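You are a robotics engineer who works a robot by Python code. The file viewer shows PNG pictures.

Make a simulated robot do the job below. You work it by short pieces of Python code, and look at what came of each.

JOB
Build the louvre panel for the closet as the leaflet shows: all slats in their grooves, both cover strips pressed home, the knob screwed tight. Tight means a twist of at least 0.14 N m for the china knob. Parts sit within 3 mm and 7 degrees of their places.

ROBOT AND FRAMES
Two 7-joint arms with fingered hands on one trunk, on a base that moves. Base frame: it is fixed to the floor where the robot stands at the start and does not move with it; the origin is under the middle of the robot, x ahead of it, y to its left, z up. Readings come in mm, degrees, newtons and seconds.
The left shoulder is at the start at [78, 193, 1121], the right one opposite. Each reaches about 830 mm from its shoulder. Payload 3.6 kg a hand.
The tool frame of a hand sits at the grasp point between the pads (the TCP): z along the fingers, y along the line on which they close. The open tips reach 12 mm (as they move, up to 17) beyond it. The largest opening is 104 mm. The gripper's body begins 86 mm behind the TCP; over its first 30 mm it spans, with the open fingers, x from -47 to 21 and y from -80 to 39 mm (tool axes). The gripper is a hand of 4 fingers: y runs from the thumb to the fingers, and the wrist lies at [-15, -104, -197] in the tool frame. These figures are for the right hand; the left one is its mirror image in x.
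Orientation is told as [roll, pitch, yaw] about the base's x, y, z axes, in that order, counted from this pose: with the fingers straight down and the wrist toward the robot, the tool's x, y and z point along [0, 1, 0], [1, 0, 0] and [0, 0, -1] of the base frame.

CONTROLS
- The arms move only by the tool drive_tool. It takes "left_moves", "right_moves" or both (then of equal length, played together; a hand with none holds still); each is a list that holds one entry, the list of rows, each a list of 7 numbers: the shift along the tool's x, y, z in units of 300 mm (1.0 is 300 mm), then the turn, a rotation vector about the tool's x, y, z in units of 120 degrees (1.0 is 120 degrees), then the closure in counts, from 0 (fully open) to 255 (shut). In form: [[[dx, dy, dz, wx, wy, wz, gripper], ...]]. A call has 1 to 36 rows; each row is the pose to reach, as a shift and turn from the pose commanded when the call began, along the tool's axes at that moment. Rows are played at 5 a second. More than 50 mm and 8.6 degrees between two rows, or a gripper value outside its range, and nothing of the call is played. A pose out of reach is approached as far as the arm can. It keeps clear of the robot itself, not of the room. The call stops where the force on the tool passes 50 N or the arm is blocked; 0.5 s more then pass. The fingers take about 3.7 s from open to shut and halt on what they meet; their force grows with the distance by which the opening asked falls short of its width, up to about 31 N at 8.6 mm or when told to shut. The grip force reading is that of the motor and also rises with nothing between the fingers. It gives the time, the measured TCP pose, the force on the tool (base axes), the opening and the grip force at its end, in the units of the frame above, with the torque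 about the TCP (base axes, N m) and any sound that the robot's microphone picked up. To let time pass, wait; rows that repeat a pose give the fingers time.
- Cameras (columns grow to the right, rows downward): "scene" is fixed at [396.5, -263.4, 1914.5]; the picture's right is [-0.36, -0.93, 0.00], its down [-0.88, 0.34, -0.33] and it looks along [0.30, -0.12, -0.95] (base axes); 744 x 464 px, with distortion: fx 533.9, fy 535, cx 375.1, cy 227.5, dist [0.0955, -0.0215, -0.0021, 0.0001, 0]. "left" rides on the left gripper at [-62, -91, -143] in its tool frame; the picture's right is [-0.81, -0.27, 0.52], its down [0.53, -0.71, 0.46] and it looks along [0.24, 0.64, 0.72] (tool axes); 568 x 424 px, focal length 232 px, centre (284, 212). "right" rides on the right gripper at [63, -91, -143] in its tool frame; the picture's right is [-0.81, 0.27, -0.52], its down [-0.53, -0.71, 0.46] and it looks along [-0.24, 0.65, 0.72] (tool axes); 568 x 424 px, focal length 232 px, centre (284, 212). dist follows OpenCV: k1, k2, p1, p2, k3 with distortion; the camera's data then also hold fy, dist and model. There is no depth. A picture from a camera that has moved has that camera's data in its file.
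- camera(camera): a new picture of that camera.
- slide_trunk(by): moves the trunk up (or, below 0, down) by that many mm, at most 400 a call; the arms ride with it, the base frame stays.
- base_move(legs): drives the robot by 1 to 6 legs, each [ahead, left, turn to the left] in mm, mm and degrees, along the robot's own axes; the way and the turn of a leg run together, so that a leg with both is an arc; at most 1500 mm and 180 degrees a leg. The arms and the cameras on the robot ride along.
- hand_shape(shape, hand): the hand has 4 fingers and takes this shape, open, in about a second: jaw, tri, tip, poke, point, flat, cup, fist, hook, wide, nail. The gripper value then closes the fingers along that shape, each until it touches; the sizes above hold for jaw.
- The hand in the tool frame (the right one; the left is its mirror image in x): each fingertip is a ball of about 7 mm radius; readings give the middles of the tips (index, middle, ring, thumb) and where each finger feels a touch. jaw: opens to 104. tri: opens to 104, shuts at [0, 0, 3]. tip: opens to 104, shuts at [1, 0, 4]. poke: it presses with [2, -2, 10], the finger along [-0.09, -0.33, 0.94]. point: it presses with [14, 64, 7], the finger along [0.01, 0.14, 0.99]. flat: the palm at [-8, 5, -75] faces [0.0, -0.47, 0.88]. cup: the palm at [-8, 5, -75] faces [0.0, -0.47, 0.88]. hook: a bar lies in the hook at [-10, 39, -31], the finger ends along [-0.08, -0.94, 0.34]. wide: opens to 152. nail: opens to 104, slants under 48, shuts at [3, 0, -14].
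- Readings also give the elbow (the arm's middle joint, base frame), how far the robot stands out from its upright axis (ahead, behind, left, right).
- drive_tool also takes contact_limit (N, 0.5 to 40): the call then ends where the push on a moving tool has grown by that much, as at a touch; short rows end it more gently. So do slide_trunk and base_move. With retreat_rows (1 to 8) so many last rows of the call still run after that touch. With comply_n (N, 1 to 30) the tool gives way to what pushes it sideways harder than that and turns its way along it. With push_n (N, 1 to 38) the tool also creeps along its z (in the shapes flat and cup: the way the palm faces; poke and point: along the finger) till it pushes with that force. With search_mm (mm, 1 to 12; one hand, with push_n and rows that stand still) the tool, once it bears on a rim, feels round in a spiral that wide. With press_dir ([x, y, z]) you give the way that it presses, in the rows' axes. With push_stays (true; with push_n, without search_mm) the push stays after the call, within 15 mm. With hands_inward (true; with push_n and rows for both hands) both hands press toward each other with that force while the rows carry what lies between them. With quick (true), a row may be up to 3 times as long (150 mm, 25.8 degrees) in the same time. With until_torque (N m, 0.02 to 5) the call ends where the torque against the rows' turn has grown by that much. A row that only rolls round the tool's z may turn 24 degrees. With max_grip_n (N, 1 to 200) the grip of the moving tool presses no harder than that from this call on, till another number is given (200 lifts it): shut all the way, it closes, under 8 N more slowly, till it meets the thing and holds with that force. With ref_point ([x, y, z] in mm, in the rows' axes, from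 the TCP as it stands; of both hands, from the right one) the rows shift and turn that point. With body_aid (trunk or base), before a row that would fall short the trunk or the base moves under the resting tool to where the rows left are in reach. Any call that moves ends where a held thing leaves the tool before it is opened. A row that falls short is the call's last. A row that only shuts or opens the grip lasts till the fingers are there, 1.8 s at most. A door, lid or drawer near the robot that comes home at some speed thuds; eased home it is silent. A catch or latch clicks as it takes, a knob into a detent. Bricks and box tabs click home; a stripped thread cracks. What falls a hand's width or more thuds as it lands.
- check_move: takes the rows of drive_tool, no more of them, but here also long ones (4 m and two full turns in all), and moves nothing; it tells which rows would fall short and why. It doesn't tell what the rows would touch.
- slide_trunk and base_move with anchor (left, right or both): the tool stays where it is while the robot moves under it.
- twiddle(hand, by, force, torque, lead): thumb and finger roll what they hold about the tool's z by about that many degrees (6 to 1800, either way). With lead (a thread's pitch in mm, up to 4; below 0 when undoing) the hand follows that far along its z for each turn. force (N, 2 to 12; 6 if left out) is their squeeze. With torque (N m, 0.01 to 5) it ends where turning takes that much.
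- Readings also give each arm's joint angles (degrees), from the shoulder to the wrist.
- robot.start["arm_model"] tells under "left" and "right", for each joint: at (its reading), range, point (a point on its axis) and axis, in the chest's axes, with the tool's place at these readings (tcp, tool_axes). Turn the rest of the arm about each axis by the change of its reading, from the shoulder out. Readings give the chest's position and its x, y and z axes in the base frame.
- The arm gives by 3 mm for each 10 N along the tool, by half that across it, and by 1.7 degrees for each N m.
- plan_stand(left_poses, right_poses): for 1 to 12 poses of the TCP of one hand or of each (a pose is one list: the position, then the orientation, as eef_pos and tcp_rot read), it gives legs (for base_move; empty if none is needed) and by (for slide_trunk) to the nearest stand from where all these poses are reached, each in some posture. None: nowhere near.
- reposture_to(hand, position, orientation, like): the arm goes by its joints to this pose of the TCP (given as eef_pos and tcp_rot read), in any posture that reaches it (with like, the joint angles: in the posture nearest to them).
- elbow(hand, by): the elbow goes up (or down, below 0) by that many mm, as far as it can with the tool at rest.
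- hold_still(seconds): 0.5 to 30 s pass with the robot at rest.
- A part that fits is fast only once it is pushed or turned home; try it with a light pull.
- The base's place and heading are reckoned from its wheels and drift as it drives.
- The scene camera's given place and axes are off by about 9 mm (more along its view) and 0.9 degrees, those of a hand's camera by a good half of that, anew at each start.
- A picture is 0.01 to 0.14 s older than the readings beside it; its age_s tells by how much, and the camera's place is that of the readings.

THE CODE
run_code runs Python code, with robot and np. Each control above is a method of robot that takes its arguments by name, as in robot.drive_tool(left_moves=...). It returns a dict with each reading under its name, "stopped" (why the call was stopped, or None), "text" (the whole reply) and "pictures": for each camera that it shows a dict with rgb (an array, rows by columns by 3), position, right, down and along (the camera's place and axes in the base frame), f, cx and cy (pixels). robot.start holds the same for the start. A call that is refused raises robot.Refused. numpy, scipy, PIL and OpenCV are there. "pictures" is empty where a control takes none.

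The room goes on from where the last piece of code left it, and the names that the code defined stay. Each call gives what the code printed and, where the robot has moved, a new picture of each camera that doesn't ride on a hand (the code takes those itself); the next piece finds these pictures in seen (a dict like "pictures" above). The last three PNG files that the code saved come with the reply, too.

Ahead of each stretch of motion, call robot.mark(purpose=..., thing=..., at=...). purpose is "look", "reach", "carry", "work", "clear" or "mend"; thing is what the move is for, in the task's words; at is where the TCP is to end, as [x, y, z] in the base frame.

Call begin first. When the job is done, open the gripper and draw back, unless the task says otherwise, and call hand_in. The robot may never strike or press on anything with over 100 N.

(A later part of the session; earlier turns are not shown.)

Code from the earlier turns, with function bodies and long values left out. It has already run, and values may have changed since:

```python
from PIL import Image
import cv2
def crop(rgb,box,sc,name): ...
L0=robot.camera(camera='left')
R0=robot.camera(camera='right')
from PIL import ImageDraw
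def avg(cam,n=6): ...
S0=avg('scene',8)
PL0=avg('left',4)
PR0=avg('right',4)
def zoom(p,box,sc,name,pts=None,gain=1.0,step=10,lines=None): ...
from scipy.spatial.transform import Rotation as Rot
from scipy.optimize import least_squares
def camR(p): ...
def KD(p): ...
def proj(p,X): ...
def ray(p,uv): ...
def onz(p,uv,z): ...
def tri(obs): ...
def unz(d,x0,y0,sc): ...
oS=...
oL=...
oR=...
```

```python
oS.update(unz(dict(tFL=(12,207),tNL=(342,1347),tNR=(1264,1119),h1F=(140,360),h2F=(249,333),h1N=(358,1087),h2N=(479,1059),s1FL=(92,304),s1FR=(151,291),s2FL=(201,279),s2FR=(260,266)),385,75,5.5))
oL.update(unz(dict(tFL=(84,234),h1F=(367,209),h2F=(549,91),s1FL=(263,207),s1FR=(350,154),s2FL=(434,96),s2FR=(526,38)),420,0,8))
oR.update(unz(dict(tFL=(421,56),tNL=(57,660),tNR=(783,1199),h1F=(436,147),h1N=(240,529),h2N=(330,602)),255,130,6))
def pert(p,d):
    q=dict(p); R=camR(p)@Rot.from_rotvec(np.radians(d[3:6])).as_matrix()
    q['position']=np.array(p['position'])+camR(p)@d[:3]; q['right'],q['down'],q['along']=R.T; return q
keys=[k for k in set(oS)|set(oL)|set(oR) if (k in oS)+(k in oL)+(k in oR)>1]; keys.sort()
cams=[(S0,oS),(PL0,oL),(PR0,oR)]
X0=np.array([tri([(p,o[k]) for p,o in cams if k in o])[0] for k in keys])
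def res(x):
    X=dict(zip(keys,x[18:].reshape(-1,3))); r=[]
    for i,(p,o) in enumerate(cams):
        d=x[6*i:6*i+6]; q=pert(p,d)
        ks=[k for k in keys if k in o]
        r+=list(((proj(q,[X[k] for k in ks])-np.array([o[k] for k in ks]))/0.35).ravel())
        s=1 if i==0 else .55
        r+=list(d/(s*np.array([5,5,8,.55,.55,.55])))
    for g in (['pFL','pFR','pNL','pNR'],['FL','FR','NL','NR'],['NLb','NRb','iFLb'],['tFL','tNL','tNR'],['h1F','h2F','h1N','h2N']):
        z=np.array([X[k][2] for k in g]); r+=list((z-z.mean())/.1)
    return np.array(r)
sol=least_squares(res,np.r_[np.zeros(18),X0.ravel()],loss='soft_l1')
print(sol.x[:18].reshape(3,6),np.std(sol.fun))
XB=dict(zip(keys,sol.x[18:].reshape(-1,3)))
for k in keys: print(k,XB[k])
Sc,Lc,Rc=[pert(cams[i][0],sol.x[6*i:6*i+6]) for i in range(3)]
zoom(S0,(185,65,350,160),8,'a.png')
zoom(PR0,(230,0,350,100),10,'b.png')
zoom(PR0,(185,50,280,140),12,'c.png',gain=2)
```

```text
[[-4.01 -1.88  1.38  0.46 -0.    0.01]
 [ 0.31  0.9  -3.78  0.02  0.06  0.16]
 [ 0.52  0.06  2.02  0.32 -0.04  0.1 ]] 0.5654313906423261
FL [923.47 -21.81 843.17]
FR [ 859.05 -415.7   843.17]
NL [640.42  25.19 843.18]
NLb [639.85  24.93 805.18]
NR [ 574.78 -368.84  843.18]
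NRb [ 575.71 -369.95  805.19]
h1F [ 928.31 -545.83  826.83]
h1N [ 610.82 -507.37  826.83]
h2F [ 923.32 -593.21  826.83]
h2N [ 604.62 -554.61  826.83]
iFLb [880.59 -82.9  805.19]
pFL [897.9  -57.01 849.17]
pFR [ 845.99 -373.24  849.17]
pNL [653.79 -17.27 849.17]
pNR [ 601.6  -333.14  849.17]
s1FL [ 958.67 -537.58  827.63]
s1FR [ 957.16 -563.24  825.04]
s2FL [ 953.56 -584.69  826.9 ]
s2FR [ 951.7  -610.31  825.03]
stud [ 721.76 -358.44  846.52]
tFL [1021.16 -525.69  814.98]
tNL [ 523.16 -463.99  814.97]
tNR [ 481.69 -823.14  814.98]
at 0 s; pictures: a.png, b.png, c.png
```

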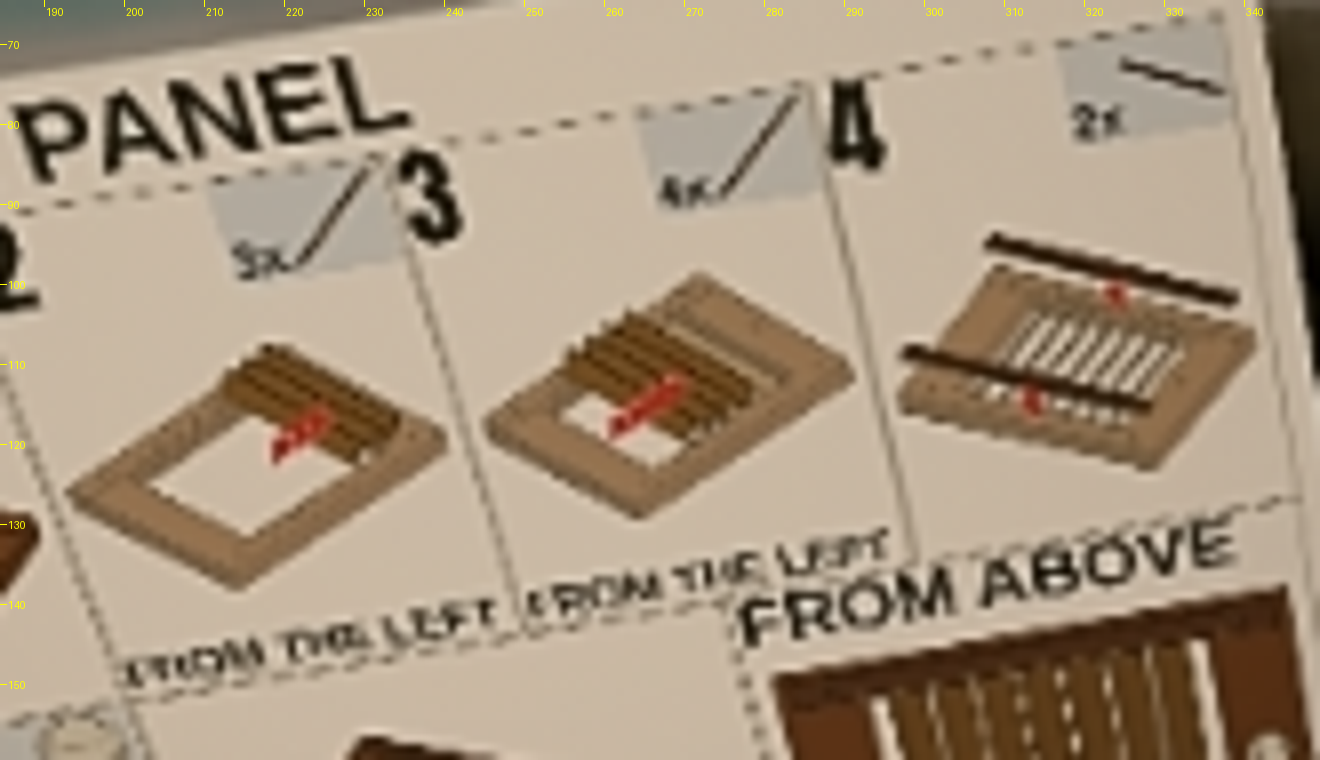

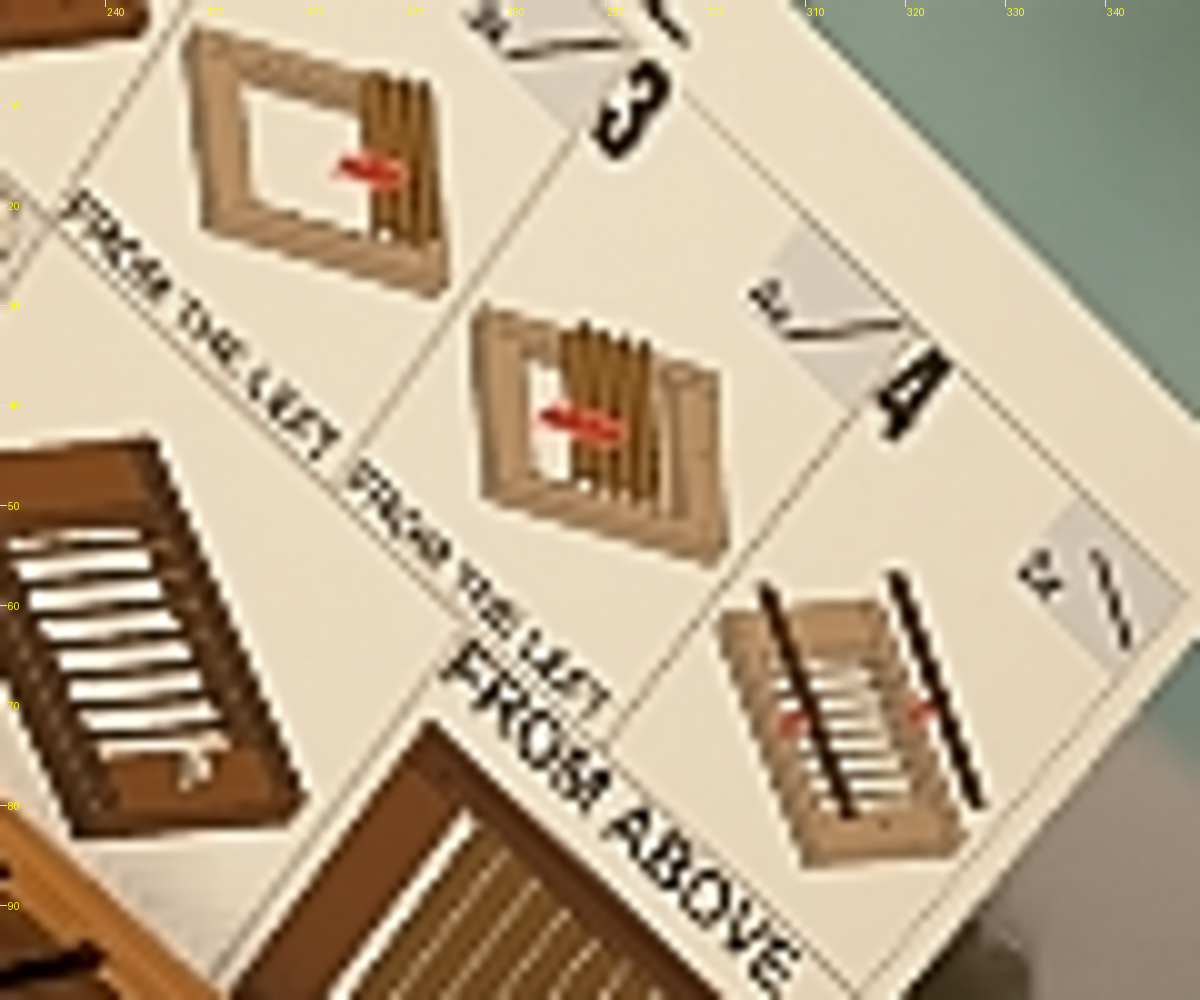

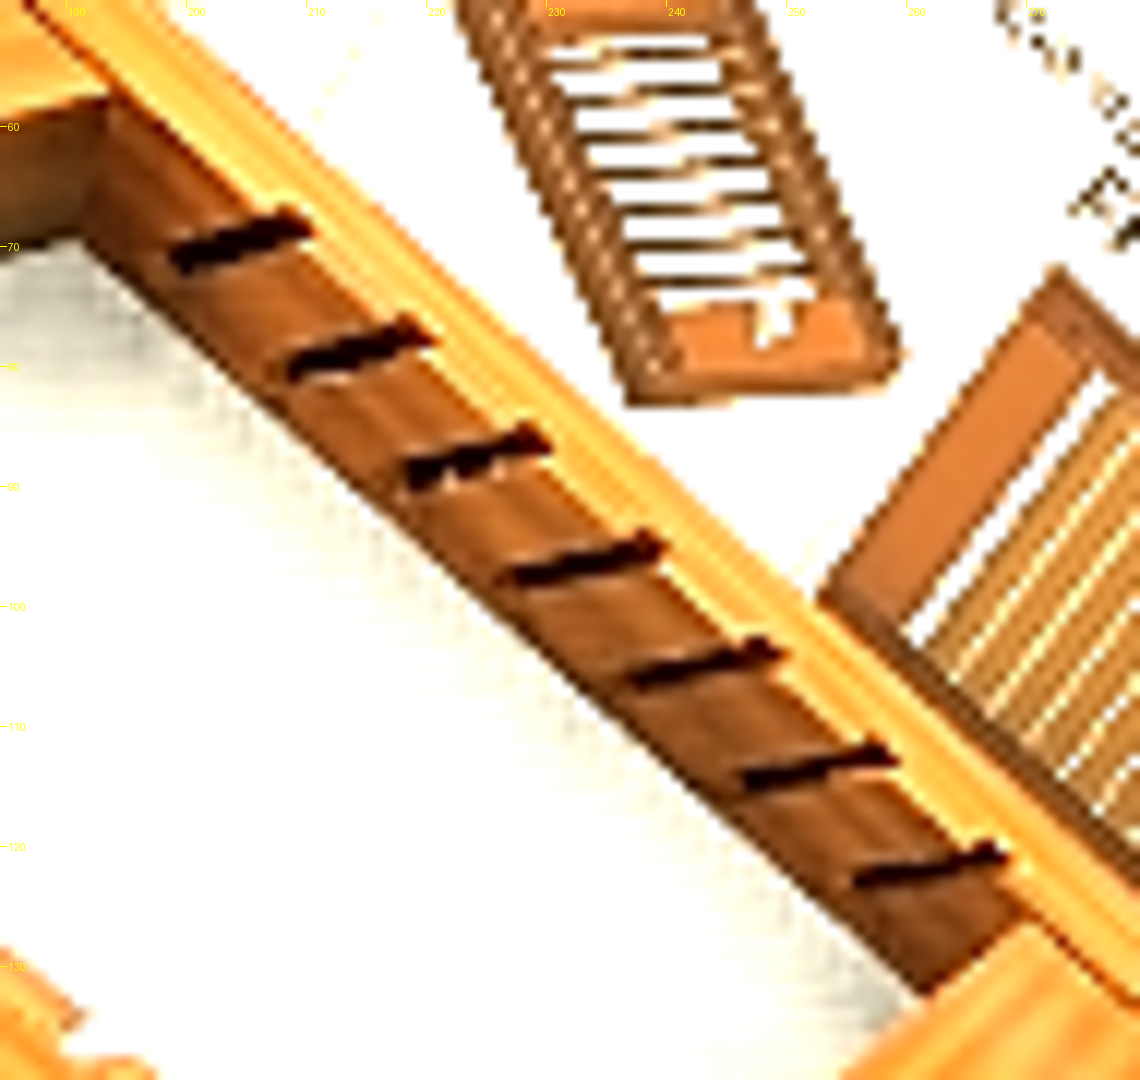

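```python
def rect(p,O,eu,ev,ur,vr,sc,gain=1.0,step=10,grid=True):
    us=np.arange(ur[0],ur[1],1/sc)+.5/sc; vs=np.arange(vr[1],vr[0],-1/sc)-.5/sc
    U,V=np.meshgrid(us,vs)
    X=np.array(O)+U.reshape(-1,1)*np.array(eu)+V.reshape(-1,1)*np.array(ev)
    uv=proj(p,X).reshape(*U.shape,2).astype(np.float32)
    out=cv2.remap(p['rgb'],uv[...,0],uv[...,1],cv2.INTER_CUBIC)
    out=np.clip(out*float(gain),0,255).astype(np.uint8)
    im=Image.fromarray(out)
    if grid:
        d=ImageDraw.Draw(im)
        for u in range(int(np.ceil(ur[0]/step))*step,int(ur[1]),step):
            X=(u-ur[0])*sc; d.line([X,0,X,5],fill='yellow'); d.text((X+1,5),str(u),fill='yellow')
        for v in range(int(np.ceil(vr[0]/step))*step,int(vr[1]),step):
            Y=(vr[1]-v)*sc; d.line([0,Y,5,Y],fill='yellow'); d.text((7,Y-5),str(v),fill='yellow')
    return im
def vstack(ims,name):
    W=max(i.width for i in ims);H=sum(i.height for i in ims);o=Image.new('RGB',(W,H));y=0
    for i in ims:o.paste(i,(0,y));y+=i.height
    o.save(name)
def hstack(ims,name):
    W=sum(i.width for i in ims);H=max(i.height for i in ims);o=Image.new('RGB',(W,H));x=0
    for i in ims:o.paste(i,(x,0));x+=i.width
    o.save(name)
FC=(XB['FL']+XB['FR']+XB['NL']+XB['NR'])/4
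eu=(XB['FR']-XB['FL']+XB['NR']-XB['NL']);eu/=np.linalg.norm(eu);ez=np.array([0,0,1.]);ev=np.cross(ez,eu)
print(FC,eu,ev,np.degrees(np.arctan2(ev[1],ev[0])))
rect(Sc,FC,eu,ev,(-210,210),(-155,155),3.3,step=20).save('a.png')
vi=(XB['iFLb']-FC)@ev; print(vi)
vstack([rect(p,FC+vi*ev,eu,ez,(-140,140),(-45,10),5,gain=2) for p in (Sc,Lc,Rc)],'b.png')
# slats
tl=unz(dict(a=(303,251),b=(329,337),c=(356,427),d=(385,514),e=(414,603),f=(445,694),g=(477,785),A=(858,125),B=(892,208),C=(924,293),D=(960,377),E=(995,465),F=(1030,553),G=(1066,646),ab=(294,303),gb=(462,824),knob=(641,846)),385,75,5.5)
for k,v in tl.items(): print(k,[onz(Sc,v,z) for z in ((850,855,860) if len(k)==1 else (810,815,835))])
print(tri([(Sc,tl['e']),(Lc,np.array([1122/8+420-.5,52/8-.5]))]))
```

```text
[ 749.43 -195.29  843.18] [-0.16 -0.99 -0.  ] [ 0.99 -0.16  0.  ] -9.373630230869589
111.10147320011883
a [array([ 938.97, -621.5 ,  850.  ]), array([ 936.44, -619.8 ,  855.  ]), array([ 933.9, -618.1,  860. ])]
b [array([ 898.76, -615.95,  850.  ]), array([ 896.42, -614.28,  855.  ]), array([ 894.07, -612.61,  860.  ])]
c [array([ 857.54, -610.14,  850.  ]), array([ 855.39, -608.5 ,  855.  ]), array([ 853.24, -606.86,  860.  ])]
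d [array([ 818.07, -605.67,  850.  ]), array([ 816.1 , -604.05,  855.  ]), array([ 814.14, -602.43,  860.  ])]
e [array([ 778.61, -600.91,  850.  ]), array([ 776.83, -599.31,  855.  ]), array([ 775.05, -597.71,  860.  ])]
f [array([ 738.92, -596.59,  850.  ]), array([ 737.33, -595.01,  855.  ]), array([ 735.73, -593.43,  860.  ])]
g [array([ 699.96, -592.68,  850.  ]), array([ 698.55, -591.12,  855.  ]), array([ 697.14, -589.56,  860.  ])]
A [array([ 909.81, -856.96,  850.  ]), array([ 907.41, -854.16,  855.  ]), array([ 905.01, -851.35,  860.  ])]
B [array([ 869.68, -852.55,  850.  ]), array([ 867.47, -849.77,  855.  ]), array([ 865.26, -846.99,  860.  ])]
C [array([ 829.79, -847.01,  850.  ]), array([ 827.77, -844.25,  855.  ]), array([ 825.75, -841.5 ,  860.  ])]
D [array([ 790.54, -843.16,  850.  ]), array([ 788.7 , -840.43,  855.  ]), array([ 786.86, -837.69,  860.  ])]
E [array([ 750.64, -838.16,  850.  ]), array([ 748.99, -835.44,  855.  ]), array([ 747.35, -832.73,  860.  ])]
F [array([ 711.6 , -833.17,  850.  ]), array([ 710.14, -830.48,  855.  ]), array([ 708.67, -827.79,  860.  ])]
G [array([ 671.4 , -827.59,  850.  ]), array([ 670.12, -824.92,  855.  ]), array([ 668.85, -822.26,  860.  ])]
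ab [array([ 937.68, -621.85,  810.  ]), array([ 935.25, -620.21,  815.  ]), array([ 925.5 , -613.66,  835.  ])]
gb [array([ 698.24, -592.83,  810.  ]), array([ 696.89, -591.32,  815.  ]), array([ 691.48, -585.3 ,  835.  ])]
knob [array([ 664.63, -654.86,  810.  ]), array([ 663.43, -653.08,  815.  ]), array([ 658.64, -645.93,  835.  ])]
(array([ 779.93, -599.52,  851.06]), [array([-0.8, -0.5]), array([ 1.6, -0.2])])
at 0 s; pictures: a.png, b.png
```

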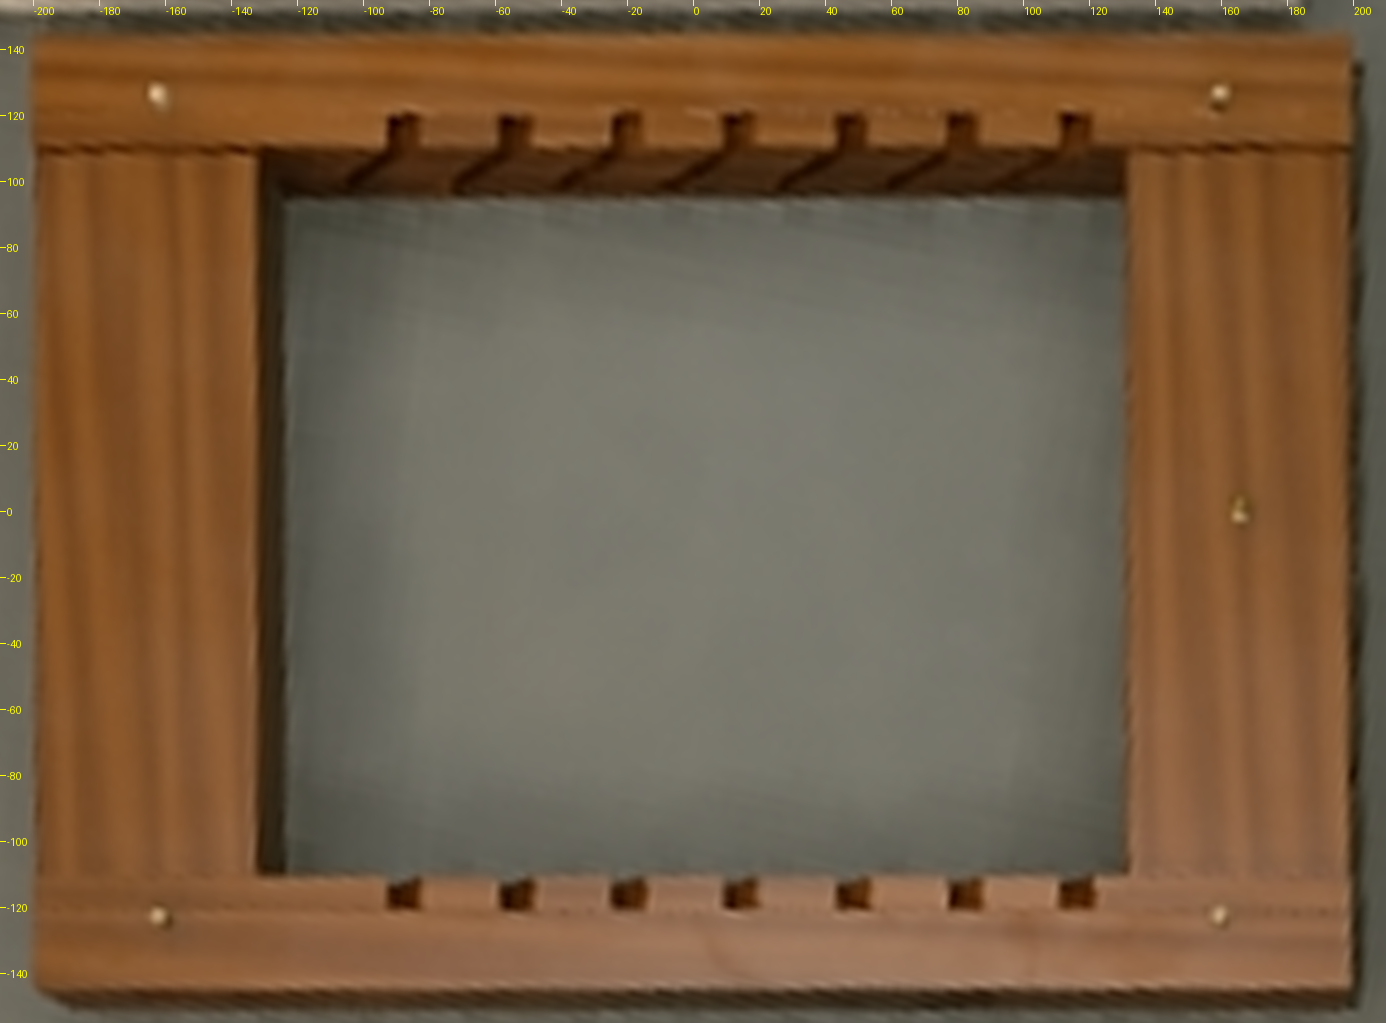

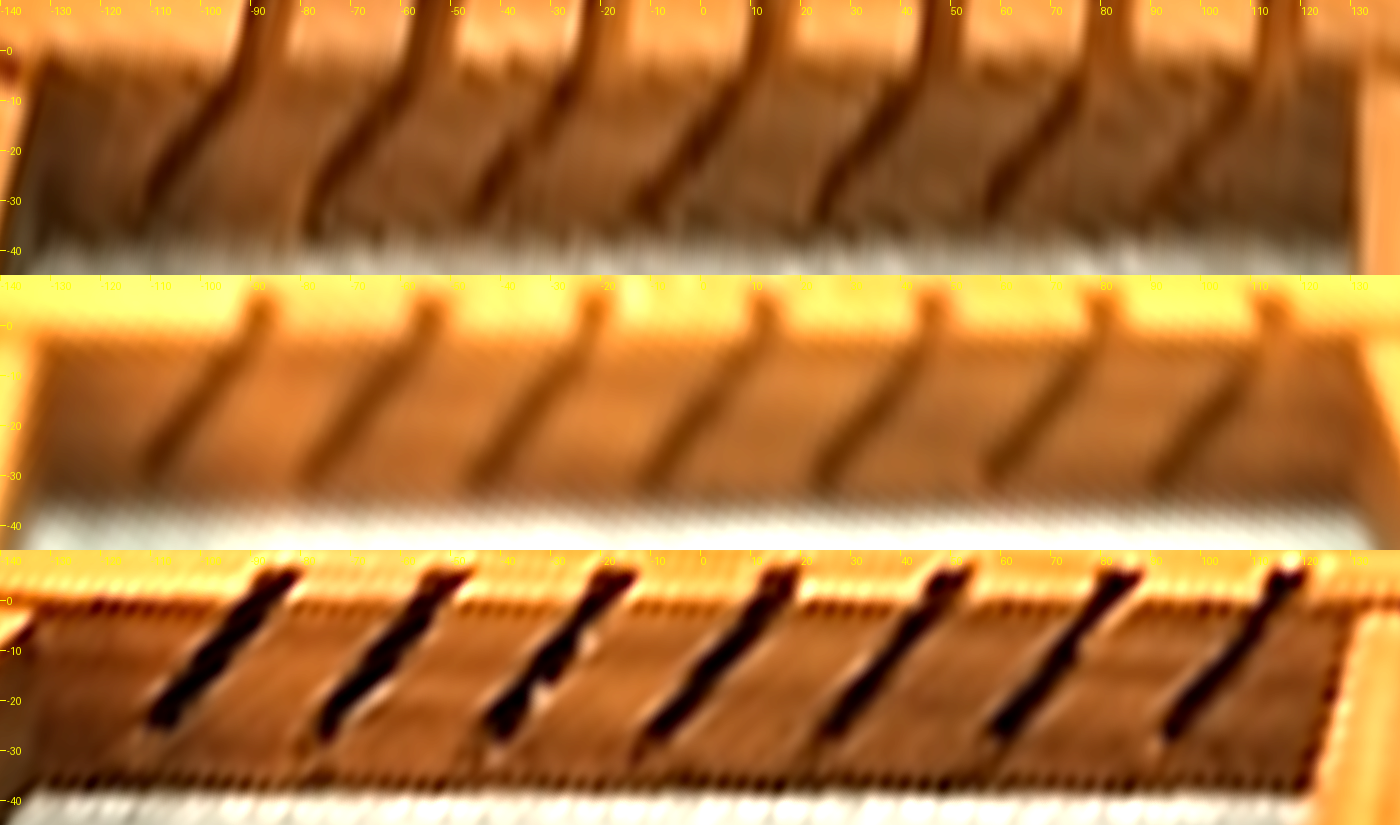

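```python
for n,uv,z in [('tabNL',(42,431),805),('tabNR',(641,306),805),('tabFR',(554,62),805),('wall1',(537,345),0),('wall2',(579,463),0),('leafBL',(172,214),805),('leafBR',(359,179),805)]:
    print(n,onz(Sc,uv,z))
print('leaf TL',tri([(Sc,np.array([109.3,85.8])),(Lc,np.array([215,65.5]))]))
print('leaf TR',tri([(Sc,np.array([339.5,49.5])),(Rc,np.array([358.5,51.5]))]))
print('leaf BL',tri([(Sc,np.array([171,214.3])),(Lc,np.array([276.5,163.5]))]))
R00=np.array([[0,1,0],[1,0,0],[0,0,-1.]]).T
def rpy2R(r): return Rot.from_euler('xyz',r,degrees=True).as_matrix()@R00
def R2rpy(R): return Rot.from_matrix(R@R00.T).as_euler('xyz',degrees=True)
def Rv(v): return Rot.from_rotvec(np.radians(np.array(v,float))).as_matrix()
def pose(p,R): return [float(a) for a in list(p)+list(R2rpy(R))]
yawF=-9.37
RA=rpy2R([0,-40,yawF+90]); RB=rpy2R([0,40,yawF-90])
print(RA,RB)
G=[pose([686,-710,846],rpy2R([0,0,-7])),pose([924,-739,846],rpy2R([0,0,-7])),pose([924,-739,900],rpy2R([0,0,-7]))]
ST=[pose(FC+124*ev+[0,0,10],rpy2R([0,0,yawF])),pose(FC-124*ev+[0,0,10],rpy2R([0,0,yawF]))]
for nm,R in (('A',RA),('B',RB)):
    I=[pose(FC+eu*u+[0,0,20],R) for u in (-80,135)]
    for y in (83,-97):
        try: print(nm,y,robot.plan_stand(right_poses=G+I+ST+[pose([767,-550,830],rpy2R([0,0,y]))])['text'])
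        except robot.Refused as e: print(nm,e)
```

```text
tabNL [609.82 328.   805.  ]
tabNR [ 412.27 -848.05  805.  ]
tabFR [1007.27 -954.6   805.  ]
wall1 [ 424.47 -874.      0.  ]
wall2 [  48.35 -827.67    0.  ]
leafBL [953.35   5.58 805.  ]
leafBR [ 887.88 -406.97  805.  ]
leaf TL (array([1100.98,  -15.53, 1067.51]), [array([-0.,  0.]), array([ 0., -0.])])
leaf TR (array([1032.95, -430.43, 1068.55]), [array([ 0.3, -0.1]), array([-0.2, -0.1])])
leaf BL (array([951.17,   6.5 , 809.48]), [array([ 0.1, -0. ]), array([-0.,  0.])])
[[-0.99  0.12  0.1 ]
 [ 0.16  0.76  0.63]
 [ 0.    0.64 -0.77]] [[ 0.99 -0.12  0.1 ]
 [-0.16 -0.76  0.63]
 [ 0.   -0.64 -0.77]]
A 83 legs: [[225.0, -450.0, 0.0], [0.0, 0.0, 60.0]]
by: 0.0
A -97 legs: [[225.0, -450.0, 0.0], [0.0, 0.0, 60.0]]
by: 0.0
B 83 legs: [[225.0, -450.0, 0.0], [0.0, 0.0, 60.0]]
by: 0.0
B -97 legs: [[225.0, -450.0, 0.0], [0.0, 0.0, 60.0]]
by: 0.0
at 0 s; pictures: scene
```

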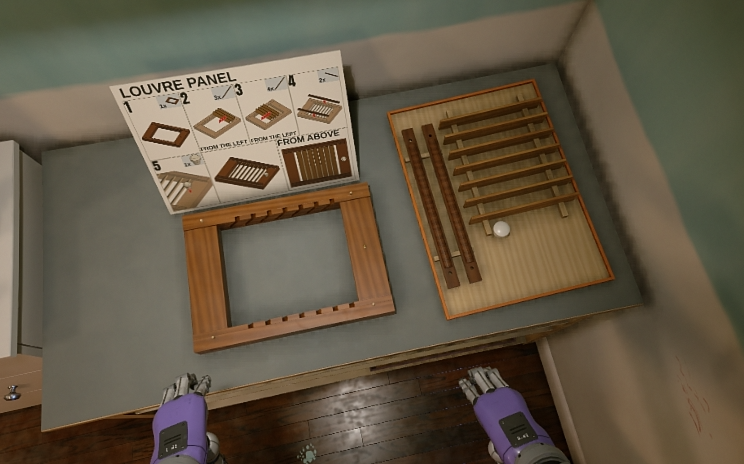

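```python
AM=robot.start['arm_model']
def fk_chest(side,q):
    m=AM[side]; R=np.eye(3);t=np.zeros(3);pts=[];axs=[]
    for i in range(7):
        a=np.array(m['axis'][i]);a=a/np.linalg.norm(a);p=np.array(m['point'][i])
        pts.append(R@p+t);axs.append(R@a)
        Ri=Rot.from_rotvec(a*np.radians(q[i]-m['at'][i])).as_matrix()
        t=t+R@(p-Ri@p);R=R@Ri
    return R@np.array(m['tcp'])+t,R@np.array(m['tool_axes']).T,np.array(pts),np.array(axs)
def chest_of(r): return np.array(r['chest position']),np.array(r['chest axes']).T
def fk(side,q,ch):
    p,R,pts,axs=fk_chest(side,q); return ch[0]+ch[1]@p,ch[1]@R,ch[0]+pts@ch[1].T,axs@ch[1].T
ch0=chest_of(robot.start)
print(fk('right',robot.start['right_joint angles'],ch0)[:3])
for nm,P in [('far slat',G),('near slat',G[:1]),('far strip',ST),('B',[pose(FC+eu*u+[0,0,20],RB) for u in (-80,135)]),('A',[pose(FC+eu*u+[0,0,20],RA) for u in (-80,135)])]+[(x,[pose([x,-300,850],rpy2R([0,0,-9]))]) for x in (750,800,850,900,950,1000,1050,1100)]:
    try: print(nm,robot.plan_stand(right_poses=P)['text'].replace('\n',' '))
    except robot.Refused as e: print(nm,e)
```

```text
(array([ 345.1 , -407.85, 1075.44]), array([[-0.,  1.,  0.],
       [ 1.,  0.,  0.],
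       [ 0.,  0., -1.]]), array([[  77.57, -124.6 , 1120.78],
       [  77.57, -192.6 , 1120.78],
       [  32.03, -260.15, 1166.82],
       [ -48.91, -429.83, 1281.87],
       [  46.34, -444.1 , 1289.75],
       [ 240.32, -423.42, 1272.55],
       [ 273.55, -423.24, 1228.68]]))
far slat legs: [[225.0, -450.0, 0.0], [0.0, 0.0, 15.0]] by: 0.0
near slat legs: [[225.0, -150.0, 0.0]] by: 0.0
far strip legs: [[225.0, -75.0, 0.0]] by: 0.0
B legs: [[225.0, 0.0, 0.0]] by: 0.0
A legs: [[225.0, -150.0, 0.0]] by: 0.0
750 legs: [[150.0, 0.0, 0.0]] by: 0.0
800 legs: [[150.0, 0.0, 0.0]] by: 0.0
850 legs: [[225.0, 0.0, 0.0]] by: 0.0
900 legs: [[225.0, -75.0, 0.0]] by: -100.0
950 legs: [[300.0, 75.0, 0.0]] by: -100.0
1000 legs: [[225.0, -150.0, 0.0], [0.0, 0.0, 30.0]] by: -200.0
1050 legs: [[225.0, -225.0, 0.0], [0.0, 0.0, 60.0]] by: -100.0
1100 legs: [[225.0, -225.0, 0.0], [0.0, 0.0, 60.0]] by: -100.0
at 0 s; pictures: scene
```

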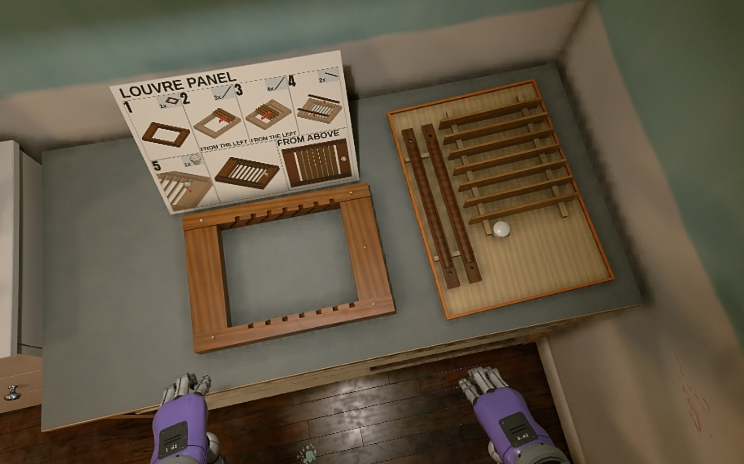

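```python
def chest_at(x,y,h,dz=0):
    Rz=Rv([0,0,h]); return np.array([x,y,dz])+Rz@ch0[0],Rz@ch0[1]
def ik(side,p,R,q0,ch,it=40,null=0.05):
    rg=np.array(AM[side]['range']);mid=rg.mean(1);hw=(rg[:,1]-rg[:,0])/2
    q=np.array(q0,float)
    for _ in range(it):
        pc,Rc_,pts,axs=fk(side,q,ch)
        e=np.r_[(p-pc)/300,Rot.from_matrix(R@Rc_.T).as_rotvec()]
        J=np.r_[np.cross(axs,pc-pts).T/300,axs.T]
        Jp=J.T@np.linalg.inv(J@J.T+1e-3*np.eye(6))
        g=-((q-mid)/hw)**3*null
        dq=Jp@e+(np.eye(7)-Jp@J)@g
        dq*=min(1,.3/max(abs(dq).max(),1e-9))
        q=np.clip(q+np.degrees(dq),rg[:,0],rg[:,1])
    pc,Rc_,pts,axs=fk(side,q,ch)
    return q,np.linalg.norm(p-pc),np.degrees(Rot.from_matrix(R@Rc_.T).magnitude()),pts
def track(side,wps,q0,ch,n=8,verbose=True):
    q=np.array(q0,float);p0,R0_=fk(side,q,ch)[:2];out=[]
    for nm,p,R in wps:
        w=Rot.from_matrix(R@R0_.T).as_rotvec();me=0
        for t in np.linspace(0,1,n+1)[1:]:
            q,e,er,pts=ik(side,p0+(np.array(p)-p0)*t,Rot.from_rotvec(w*t).as_matrix()@R0_,q,ch,it=8);me=max(me,e)
        p0,R0_=np.array(p,float),R
        if verbose: print(f'{nm:8s}',np.round(q),'err %.1f %.1f'%(e,me),'elbow',np.round(pts[3]),'wrist',np.round(pts[5]))
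    return q
Rg=rpy2R([0,0,-7])
for st in [(225,-450,15),(230,-420,35),(225,-450,60)]:
  for nm,R in (('A',RA),('B',RB)):
    print(st,nm)
    track('right',[('g1',[686,-710,846],Rg),('i1',FC+eu*135+[0,0,20],R),('g7',[924,-739,846],Rg),('i7',FC+eu*-80+[0,0,15],R),('str',[767,-550,830],rpy2R([0,0,83])),('far',FC+124*ev+[0,0,10],rpy2R([0,0,yawF])),('farL',FC+124*ev-160*eu+[0,0,10],rpy2R([0,0,40])),('near',FC-124*ev+[0,0,10],rpy2R([0,0,yawF]))],robot.start['right_joint angles'],chest_at(*st))
```

```text
(225, -450, 15) A
g1       [ 67. 102. -61. 140.  37. -57.  85.] err 0.0 0.0 elbow [ 418. -919. 1164.] wrist [ 581. -712. 1043.]
i1       [ 111.   51. -110.  106.   48.   13.   25.] err 0.0 0.0 elbow [ 614. -778. 1072.] wrist [ 708. -535.  947.]
g7       [ 92.  67. -64.  82.  56. -58.  42.] err 0.0 0.0 elbow [ 551. -849. 1061.] wrist [ 818. -741. 1043.]
i7       [ 112.   12. -110.   71.   68.   12.   19.] err 0.0 0.0 elbow [ 654. -572. 1060.] wrist [ 743. -323.  942.]
str      [ 149.   56. -147.  100.  -35.   31.  112.] err 2.2 50.2 elbow [ 585. -812. 1187.] wrist [ 769. -655. 1029.]
far      [ 125.  -13. -123.   40.   81.  -65.   87.] err 0.1 172.8 elbow [ 614. -448. 1126.] wrist [ 766. -213. 1051.]
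farL     [111. -16. -94.  19.  71. -48.  26.] err 123.3 123.3 elbow [ 599. -433. 1067.] wrist [ 802. -233. 1017.]
near     [ 139.  -23.  -42.    2.  110. -115. -172.] err 315.4 756.7 elbow [ 564. -414. 1228.] wrist [ 789. -247. 1300.]
(225, -450, 15) B
g1       [ 67. 102. -61. 140.  37. -57.  85.] err 0.0 0.0 elbow [ 418. -919. 1164.] wrist [ 581. -712. 1043.]
i1       [  86.   18.  -51.  100.   58. -115.  172.] err 2.6 2.6 elbow [ 620. -622.  962.] wrist [ 705. -372. 1081.]
g7       [ 92.  67. -64.  82.  56. -58.  42.] err 0.0 0.0 elbow [ 551. -849. 1061.] wrist [ 818. -741. 1043.]
i7       [109. -23. -56.  21.  51. -90. 157.] err 36.5 36.5 elbow [ 578. -406. 1079.] wrist [ 763. -183. 1073.]
str      [138. -19. 129. 100. -79. -86. 172.] err 26.6 280.6 elbow [ 614. -462. 1192.] wrist [ 769. -648. 1033.]
far      [ 138.  -23.  133.   76. -101.  -28.  172.] err 389.9 389.9 elbow [ 602. -443. 1188.] wrist [ 847. -529. 1061.]
farL     [ 113.  -23.  102.   19. -107.  -42.    2.] err 246.8 412.9 elbow [ 609. -447. 1072.] wrist [ 867. -327. 1018.]
near     [ 170.  -23.  147.  144.   50.  -39. -100.] err 646.4 646.4 elbow [ 527. -457. 1325.] wrist [ 590. -628. 1100.]
(230, -420, 35) A
g1       [ 100.  139. -104.  140.   37.  -39.   72.] err 0.0 0.0 elbow [ 367. -836. 1195.] wrist [ 581. -712. 1043.]
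i1       [ 158.   89. -147.  122.   51.   17.   15.] err 126.0 126.0 elbow [ 610. -770. 1115.] wrist [ 734. -524. 1024.]
g7       [ 63. 105. -62.  89.  75. -31.  48.] err 0.0 0.1 elbow [ 567. -796. 1175.] wrist [ 818. -741. 1043.]
i7       [ 90.  49. -79.  98.  12.  -4.  56.] err 0.0 0.0 elbow [ 688. -600. 1006.] wrist [ 744. -323.  942.]
str      [ 122.  104. -108.  109.  -64.   49.  122.] err 0.0 184.9 elbow [ 542. -814. 1111.] wrist [ 769. -655. 1027.]
far      [  60.   -7.   -3.  109. -164.   92.  172.] err 169.4 169.4 elbow [ 523. -401.  863.] wrist [ 694. -272. 1057.]
farL     [  96.   -2.  -18.   41. -164.   66.  172.] err 13.3 169.9 elbow [ 631. -348. 1011.] wrist [ 827. -138. 1050.]
near     [  13.  -23.  -38.  144. -164.   96.  172.] err 285.1 285.1 elbow [ 270. -458.  848.] wrist [ 438. -311. 1031.]
(230, -420, 35) B
g1       [ 100.  139. -104.  140.   37.  -39.   72.] err 0.0 0.0 elbow [ 367. -836. 1195.] wrist [ 581. -712. 1043.]
i1       [ 94.  62. -65. 122.  79. -94. 172.] err 12.2 12.7 elbow [ 682. -661. 1053.] wrist [ 705. -374. 1081.]
g7       [ 75. 104. -71.  89.  73. -34.  46.] err 0.0 0.2 elbow [ 561. -801. 1161.] wrist [ 818. -741. 1043.]
i7       [  91.   15.  -46.   78.   51. -110.  172.] err 3.7 3.7 elbow [ 663. -423.  982.] wrist [ 740. -160. 1076.]
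str      [136.   9. 118. 109. -84. -92. 172.] err 15.9 124.7 elbow [ 690. -423. 1186.] wrist [ 770. -653. 1029.]
far      [138. -23. 129.  91.  73.  27. 172.] err 166.6 241.6 elbow [ 583. -285. 1187.] wrist [ 824. -355. 1043.]
farL     [126. -23. 128.  39.  73.  36. 157.] err 4.5 150.6 elbow [ 589. -281. 1127.] wrist [ 830. -139. 1051.]
near     [170. -23. 147. 144. 160.   7. 140.] err 374.9 374.9 elbow [ 516. -324. 1325.] wrist [ 634. -462. 1100.]
(225, -450, 60) A
g1       [  94.  147. -122.  139.   33.  -19.   70.] err 147.2 151.0 elbow [ 482. -771. 1223.] wrist [ 610. -635. 1002.]
i1       [ 132.  129. -131.  124.    2.   19.   57.] err 0.0 135.9 elbow [ 568. -756. 1070.] wrist [ 709. -535.  947.]
g7       [  57.  124. -101.   87.   55.    5.   92.] err 0.0 0.0 elbow [ 633. -677. 1256.] wrist [ 819. -741. 1043.]
i7       [ 137.   77. -144.  110.  -69.  -28.  154.] err 0.1 84.3 elbow [ 736. -549. 1122.] wrist [ 744. -323.  942.]
str      [  99.  134. -105.  110.  -39.   40.   97.] err 0.0 0.1 elbow [ 552. -760. 1187.] wrist [ 769. -655. 1027.]
far      [-20. 131.  18.  99.  71. -60. 121.] err 0.0 0.0 elbow [ 720. -434. 1232.] wrist [ 766. -213. 1051.]
farL     [-42. 136.  42.  68.  83. -35.  56.] err 0.0 0.0 elbow [ 723. -378. 1170.] wrist [ 827. -136. 1050.]
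near     [-36. 145.  49. 126.  74. -91. 157.] err 0.0 0.0 elbow [ 698. -341. 1207.] wrist [ 522. -173. 1051.]
(225, -450, 60) B
g1       [  94.  147. -122.  139.   33.  -19.   70.] err 147.2 151.0 elbow [ 482. -771. 1223.] wrist [ 610. -635. 1002.]
i1       [ 91. 101. -72. 132.  86. -74. 172.] err 13.3 79.2 elbow [ 688. -656. 1146.] wrist [ 705. -375. 1081.]
g7       [  81.  128. -105.   87.   99.  -12.   33.] err 0.0 0.8 elbow [ 594. -726. 1225.] wrist [ 818. -741. 1043.]
i7       [  75.   44.  -28.   96.   58. -112.  172.] err 9.2 9.2 elbow [ 700. -427.  969.] wrist [ 740. -162. 1076.]
str      [136.  40. 108. 110. -86. -98. 172.] err 10.6 184.7 elbow [ 731. -403. 1167.] wrist [ 769. -654. 1028.]
far      [140. -17. 127.  99.  80.  20. 172.] err 0.9 226.7 elbow [ 520. -189. 1200.] wrist [ 766. -213. 1051.]
farL     [127. -11. 115.  68. 105.  42. 129.] err 0.0 0.0 elbow [ 559. -194. 1141.] wrist [ 827. -136. 1051.]
near     [170. -23. 147. 138. 133.  -5. 144.] err 212.2 212.2 elbow [ 444. -242. 1325.] wrist [ 625. -295. 1105.]
at 0 s; pictures: none, as the robot has not moved
```

```python
for side in ('right','left'):
    p,R,pts,axs=fk_chest(side,np.zeros(7)); print(p,R,pts,axs,sep='\n')
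```

```text
[ -15.15 -177.64 -820.47]
[[-0.   0.8 -0.6]
 [ 1.   0.  -0. ]
 [-0.  -0.6 -0.8]]
[[  20.   -124.6     0.  ]
 [  20.   -192.6     0.  ]
 [  20.04 -192.59  -93.57]
 [  49.22 -192.58 -312.04]
 [  20.13 -192.57 -404.18]
 [  20.13 -192.56 -600.01]
 [  20.18 -192.57 -655.05]]
[[ 0. -1.  0.]
 [-1.  0. -0.]
 [ 0.  0. -1.]
 [ 0. -1. -0.]
 [ 0. -0. -1.]
 [ 0. -1.  0.]
 [ 0. -0. -1.]]
[ -15.32  177.53 -820.37]
[[ 0.   0.8 -0.6]
 [ 1.  -0.  -0. ]
 [-0.  -0.6 -0.8]]
[[  20.    124.6     0.  ]
 [  20.    192.6     0.  ]
 [  20.    192.59  -93.62]
 [  49.15  192.56 -311.98]
 [  19.98  192.57 -404.18]
 [  19.97  192.53 -599.98]
 [  19.98  192.56 -655.06]]
[[ 0. -1.  0.]
 [ 1.  0.  0.]
 [-0.  0.  1.]
 [-0. -1.  0.]
 [-0.  0.  1.]
 [-0. -1.  0.]
 [-0.  0.  1.]]
at 0 s; pictures: none, as the robot has not moved
```

```python
Z={s_:fk_chest(s_,np.zeros(7)) for s_ in ('left','right')}
def aik(side,p,R,ch,sw):
    """all solutions for swivel angles sw (deg; 0 = elbow down, +90 = outward)"""
    sg=1 if side=='right' else -1
    p0,Rt0,pts,axs=Z[side]; S=pts[1];E0=pts[3];W0=pts[5]
    pc=ch[1].T@(np.array(p)-ch[0]);Rc_=ch[1].T@R;Rh=Rc_@Rt0.T
    W=pc-Rh@(p0-W0);d=np.linalg.norm(W-S);a=np.linalg.norm(E0-S);b=np.linalg.norm(W0-E0)
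    if d>599: return None
    ang=lambda d:np.arccos((a*a+b*b-d*d)/(2*a*b))
    q4=2*np.pi-ang(np.linalg.norm(W0-S))-ang(d)
    R4=Rot.from_rotvec([0,-q4,0]).as_matrix();W1=E0+R4@(W0-E0)
    n1=(W1-S)/d;e1=(E0-S)-n1*((E0-S)@n1);e1/=np.linalg.norm(e1);F1=np.c_[n1,e1,np.cross(n1,e1)]
    n=(W-S)/d;dn=ch[1].T@np.array([0,0,-1.]);dn-=n*(dn@n);dn/=np.linalg.norm(dn);out=-np.cross(n,dn)*sg
    sw=np.radians(np.atleast_1d(sw));e=np.cos(sw)[:,None]*dn+np.sin(sw)[:,None]*out
    F2=np.stack([np.tile(n,(len(sw),1)),e,np.cross(n,e)],2);Rs=F2@F1.T
    El=(S+Rs@(E0-S))@ch[1].T+ch[0]
    u=Rot.from_matrix(Rs).as_euler('YXZ',degrees=True)
    w=Rot.from_matrix(np.transpose(Rs@R4,(0,2,1))@Rh).as_euler('ZYZ',degrees=True)
    wr=lambda x:(x+180)%360-180
    sols=[]
    for uu in (u,np.c_[u[:,0]+180,180-u[:,1],u[:,2]+180]):
        for ww in (w,np.c_[w[:,0]+180,-w[:,1],w[:,2]+180]):
            sols.append(wr(np.c_[uu*[-1,-sg,-sg],np.full(len(sw),np.degrees(q4)),ww*[-sg,-1,-sg]]))
    Q=np.array(sols);rg=np.array(AM[side]['range'])
    M=np.minimum(Q-rg[:,0],rg[:,1]-Q)
    return Q,M,El,d
import warnings; warnings.filterwarnings('ignore')
Q,M,El,d=aik('right',robot.start['right_eef_pos'],rpy2R([0,0,0]),ch0,np.arange(90,130,5));print(np.c_[Q[2],El])
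def walld(P): return (np.array(P)[...,:2]-[424,-874])@np.array([0.135,0.991])
keyp=[('g1',[686,-710,846],Rg),('g1u',[686,-710,900],Rg),('g7',[924,-739,846],Rg),('i1',FC+eu*135+[0,0,20],RA),('i7',FC+eu*-80+[0,0,10],RA),('str1',[769,-527,825],rpy2R([0,0,83])),('str2',[764,-574,825],rpy2R([0,0,83])),('far',FC+124*ev+[0,0,10],rpy2R([0,0,yawF])),('near',FC-124*ev+[0,0,10],rpy2R([0,0,yawF])),('farL',FC+124*ev-160*eu+[0,0,20],rpy2R([0,0,30]))]
SW=np.arange(0,125,5)
def evalstand(st,verbose=False):
    ch=chest_at(*st);ms=[]
    for nm,p,R in keyp:
        r=aik('right',p,R,ch,SW)
        if r is None: ms.append(-99);continue
        Q,M,El,d=r;m=M.min(2);m=np.where(walld(El)>90,m,-50)
        i,j=np.unravel_index(m.argmax(),m.shape);ms.append(m[i,j])
        if verbose: print(nm,'d',round(d),'br',i,'sw',SW[j],np.round(Q[i,j]),np.round(El[j]),'ok sw',[(k,SW[m[k]>3].min(),SW[m[k]>3].max()) for k in range(4) if (m[k]>3).any()],'min wall',round(walld(El).min()))
    return np.array(ms)
for y in (-200,-250,-300,-350,-400):
    x=(547-260+0.166*y)/0.986
    for h in (0,15,30,45):
        print(round(x),y,h,np.round(evalstand((x,y,h))))
```

```text
[[  92.98  120.41  -39.97  126.9   106.5   -64.91   16.54  -36.49 -471.21 1207.91]
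 [  87.87  123.77  -38.16  126.9   109.17  -60.52   14.95  -41.81 -462.05 1227.41]
 [  83.33  127.19  -37.    126.9   112.1   -56.2    13.04  -45.52 -451.83 1246.76]
 [  79.23  130.65  -36.33  126.9   115.38  -51.98   10.75  -47.58 -440.64 1265.81]
 [  75.45  134.13  -36.07  126.9   119.08  -47.88    7.99  -47.98 -428.57 1284.43]
 [  71.91  137.61  -36.13  126.9   123.33  -43.93    4.67  -46.71 -415.69 1302.46]
 [  68.55  141.09  -36.47  126.9   128.25  -40.19    0.64  -43.79 -402.12 1319.77]
 [  65.31  144.55  -37.04  126.9   134.01  -36.71   -4.23  -39.23 -387.95 1336.24]]
257 -200 0 [ 39.  37. -99.  45.  50.  48.  43.  42.  12.  22.]
257 -200 15 [38. 36. 40. 38. 38. 52. 49. 38.  1. 47.]
257 -200 30 [42. 37. 42. 35. 29. 38. 38. 29. -9. 49.]
257 -200 45 [ 40.  35.  27.  37.  24.  28.  25.  20. -19.  37.]
249 -250 0 [31. 29. 40. 44. 50. 51. 48. 33. 21.  8.]
249 -250 15 [28. 27. 54. 35. 42. 53. 52. 38. 11. 37.]
249 -250 30 [31. 30. 57. 30. 32. 40. 38. 34.  0. 54.]
249 -250 45 [ 37.  35.  51.  31.  25.  30.  28.  25. -10.  45.]
241 -300 0 [ 24.  22.  51.  44.  42.  55.  51.  23.  16. -99.]
241 -300 15 [20. 19. 64. 34. 48. 49. 54. 39. 21. 25.]
241 -300 30 [22. 20. 60. 28. 36. 43. 40. 35. 10. 52.]
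241 -300 45 [29. 27. 50. 26. 28. 34. 30. 31. -1. 51.]
232 -350 0 [ 19.  16.  57.  45.  32.  53.  54.  12.  11. -99.]
232 -350 15 [ 14.  12.  66.  34.  55.  47.  50.  36.  21. -99.]
232 -350 30 [14. 12. 61. 27. 42. 41. 44. 36. 21. 41.]
232 -350 45 [19. 17. 50. 24. 32. 39. 35. 31.  9. 53.]
224 -400 0 [ 15.   7.  60.  48.  22.  55.  35. -99.   3. -99.]
224 -400 15 [  9.   7.  50.  36.  46.  46.  34.  26.  17. -99.]
224 -400 30 [ 8.  5. 61. 27. 49. 38. 41. 37. 26. 25.]
224 -400 45 [11.  9. 50. 23. 38. 36. 39. 34. 20. 55.]
at 0 s; pictures: none, as the robot has not moved
```

```python
evalstand((246,-280,12),True)
leg=(Rv([0,0,-6])@np.array([246-.7,-280-1.3,0]))[:2]/0.998
robot.mark(purpose='reach',thing='slats',at=[669,-607,1076])
r=robot.base_move(legs=[[float(leg[0]),float(leg[1]),12.1]])
print(r['text']); last=r
```

```text
g1 d 348 br 0 sw 35 [ 14.  34.  53. 121.  47. -91.  -2.] [ 348. -654.  881.] ok sw [(0, np.int64(0), np.int64(100)), (1, np.int64(0), np.int64(100)), (2, np.int64(70), np.int64(120)), (3, np.int64(70), np.int64(120))] min wall 96
g1u d 340 br 0 sw 45 [  6.  46.  57. 123.  56. -91.   9.] [ 343. -702.  933.] ok sw [(0, np.int64(15), np.int64(95)), (1, np.int64(50), np.int64(95)), (2, np.int64(65), np.int64(120)), (3, np.int64(65), np.int64(120))] min wall 97
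g7 d 546 br 0 sw 75 [ 79.  68. -40.  61.  69. -54.   7.] [ 531. -706. 1047.] ok sw [(0, np.int64(0), np.int64(120)), (1, np.int64(10), np.int64(25)), (2, np.int64(105), np.int64(120))] min wall 175
i1 d 396 br 0 sw 25 [ 36.  24.  11. 109.  95. -79. -59.] [ 441. -570.  841.] ok sw [(0, np.int64(0), np.int64(120)), (1, np.int64(0), np.int64(120)), (2, np.int64(115), np.int64(120)), (3, np.int64(115), np.int64(120))] min wall 165
i7 d 443 br 0 sw 40 [ 61.  24. -37.  97.  86. -42. -47.] [ 547. -528.  880.] ok sw [(0, np.int64(0), np.int64(110)), (1, np.int64(0), np.int64(120))] min wall 319
str1 d 458 br 1 sw 95 [ 93.  78. -74.  92. -61.  61. 110.] [ 505. -729. 1085.] ok sw [(0, np.int64(25), np.int64(115)), (1, np.int64(25), np.int64(115)), (2, np.int64(105), np.int64(120)), (3, np.int64(105), np.int64(120))] min wall 155
str2 d 474 br 1 sw 100 [104.  82. -88.  87. -54.  63. 100.] [ 493. -736. 1100.] ok sw [(0, np.int64(30), np.int64(110)), (1, np.int64(30), np.int64(110)), (2, np.int64(105), np.int64(120)), (3, np.int64(105), np.int64(120))] min wall 145
far d 475 br 0 sw 105 [ 125.   21. -108.   87.   56.  -74.   97.] [ 674. -476. 1131.] ok sw [(0, np.int64(0), np.int64(120)), (1, np.int64(0), np.int64(120))] min wall 418
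near d 329 br 0 sw 110 [ 132.    6. -112.  125.   63.  -96.  142.] [ 667. -395. 1165.] ok sw [(0, np.int64(90), np.int64(120)), (1, np.int64(90), np.int64(120))] min wall 472
farL d 563 br 0 sw 85 [114.   1. -88.  53.  59. -57.  41.] [ 661. -367. 1080.] ok sw [(0, np.int64(5), np.int64(120)), (1, np.int64(35), np.int64(120))] min wall 534
time: 5.9
left_eef_pos: [566.5, -114.4, 1093.3]
left_tcp_rot: [0.0, 0.1, 4.3]
left_contact_force: [0.1, -0.2, -0.6]
left_wrist_torque: [0.0, 0.03, 0.03]
left_width: 103.7
left_finger_force: 0.0
left_shape: jaw
left_fingertips: [[-5.9, 57.3, 3.0], [10.8, 59.4, 3.3], [28.3, 60.2, 0.1], [-0.1, -59.3, 2.8]]
left_joint angles: [131.7, 14.3, -69.1, 105.9, -112.3, 109.0, -97.0]
left_elbow: [444.0, 164.2, 1188.2]
right_eef_pos: [457.8, -489.0, 1076.2]
right_tcp_rot: [0.0, 0.0, 4.4]
right_contact_force: [1.3, 0.5, -0.6]
right_wrist_torque: [0.02, -0.01, 0.02]
right_width: 103.7
right_finger_force: 0.1
right_shape: jaw
right_fingertips: [[6.7, 57.2, 2.9], [-11.3, 59.0, 3.8], [-28.6, 59.4, -0.3], [0.3, -58.6, 1.7]]
right_joint angles: [76.1, 133.8, -36.5, 127.0, 118.8, -48.1, 7.9]
right_elbow: [66.8, -536.5, 1285.5]
trunk travel left (down, up): [-354.0, 182.0]
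robot x, y, heading: [81.7, -108.5, 4.4]
stands out: [559.0, 272.0, 304.0, 506.0]
chest position: [141.7, -103.3, 1132.8]
chest axes: [[0.8513, 0.0642, -0.5208], [-0.0752, 0.9972, 0.0], [0.5193, 0.0392, 0.8537]]
stops so far: 1
stopped in leg 1: the robot was blocked (the scanner: something stands in the base's way); the commanded pose is now the measured one
at 6 s; pictures: scene
```

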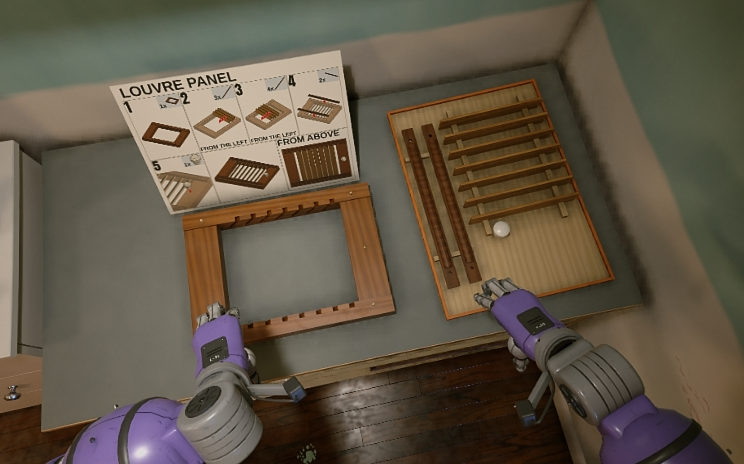

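```python
S1=avg('scene',4);PL1=avg('left',3);PR1=avg('right',3);r1=last
zoom(PL1,(0,0,568,424),2.2,'a.png',gain=1.5,step=50);zoom(PR1,(0,0,568,424),2.2,'b.png',gain=1.7,step=50);zoom(S1,(200,300,700,464),2.8,'c.png',gain=2,step=20)
print(onz(Sc,(307,453),0))
```

```text
[381.85 -15.4    0.  ]
at 6 s; pictures: a.png, b.png, c.png
```

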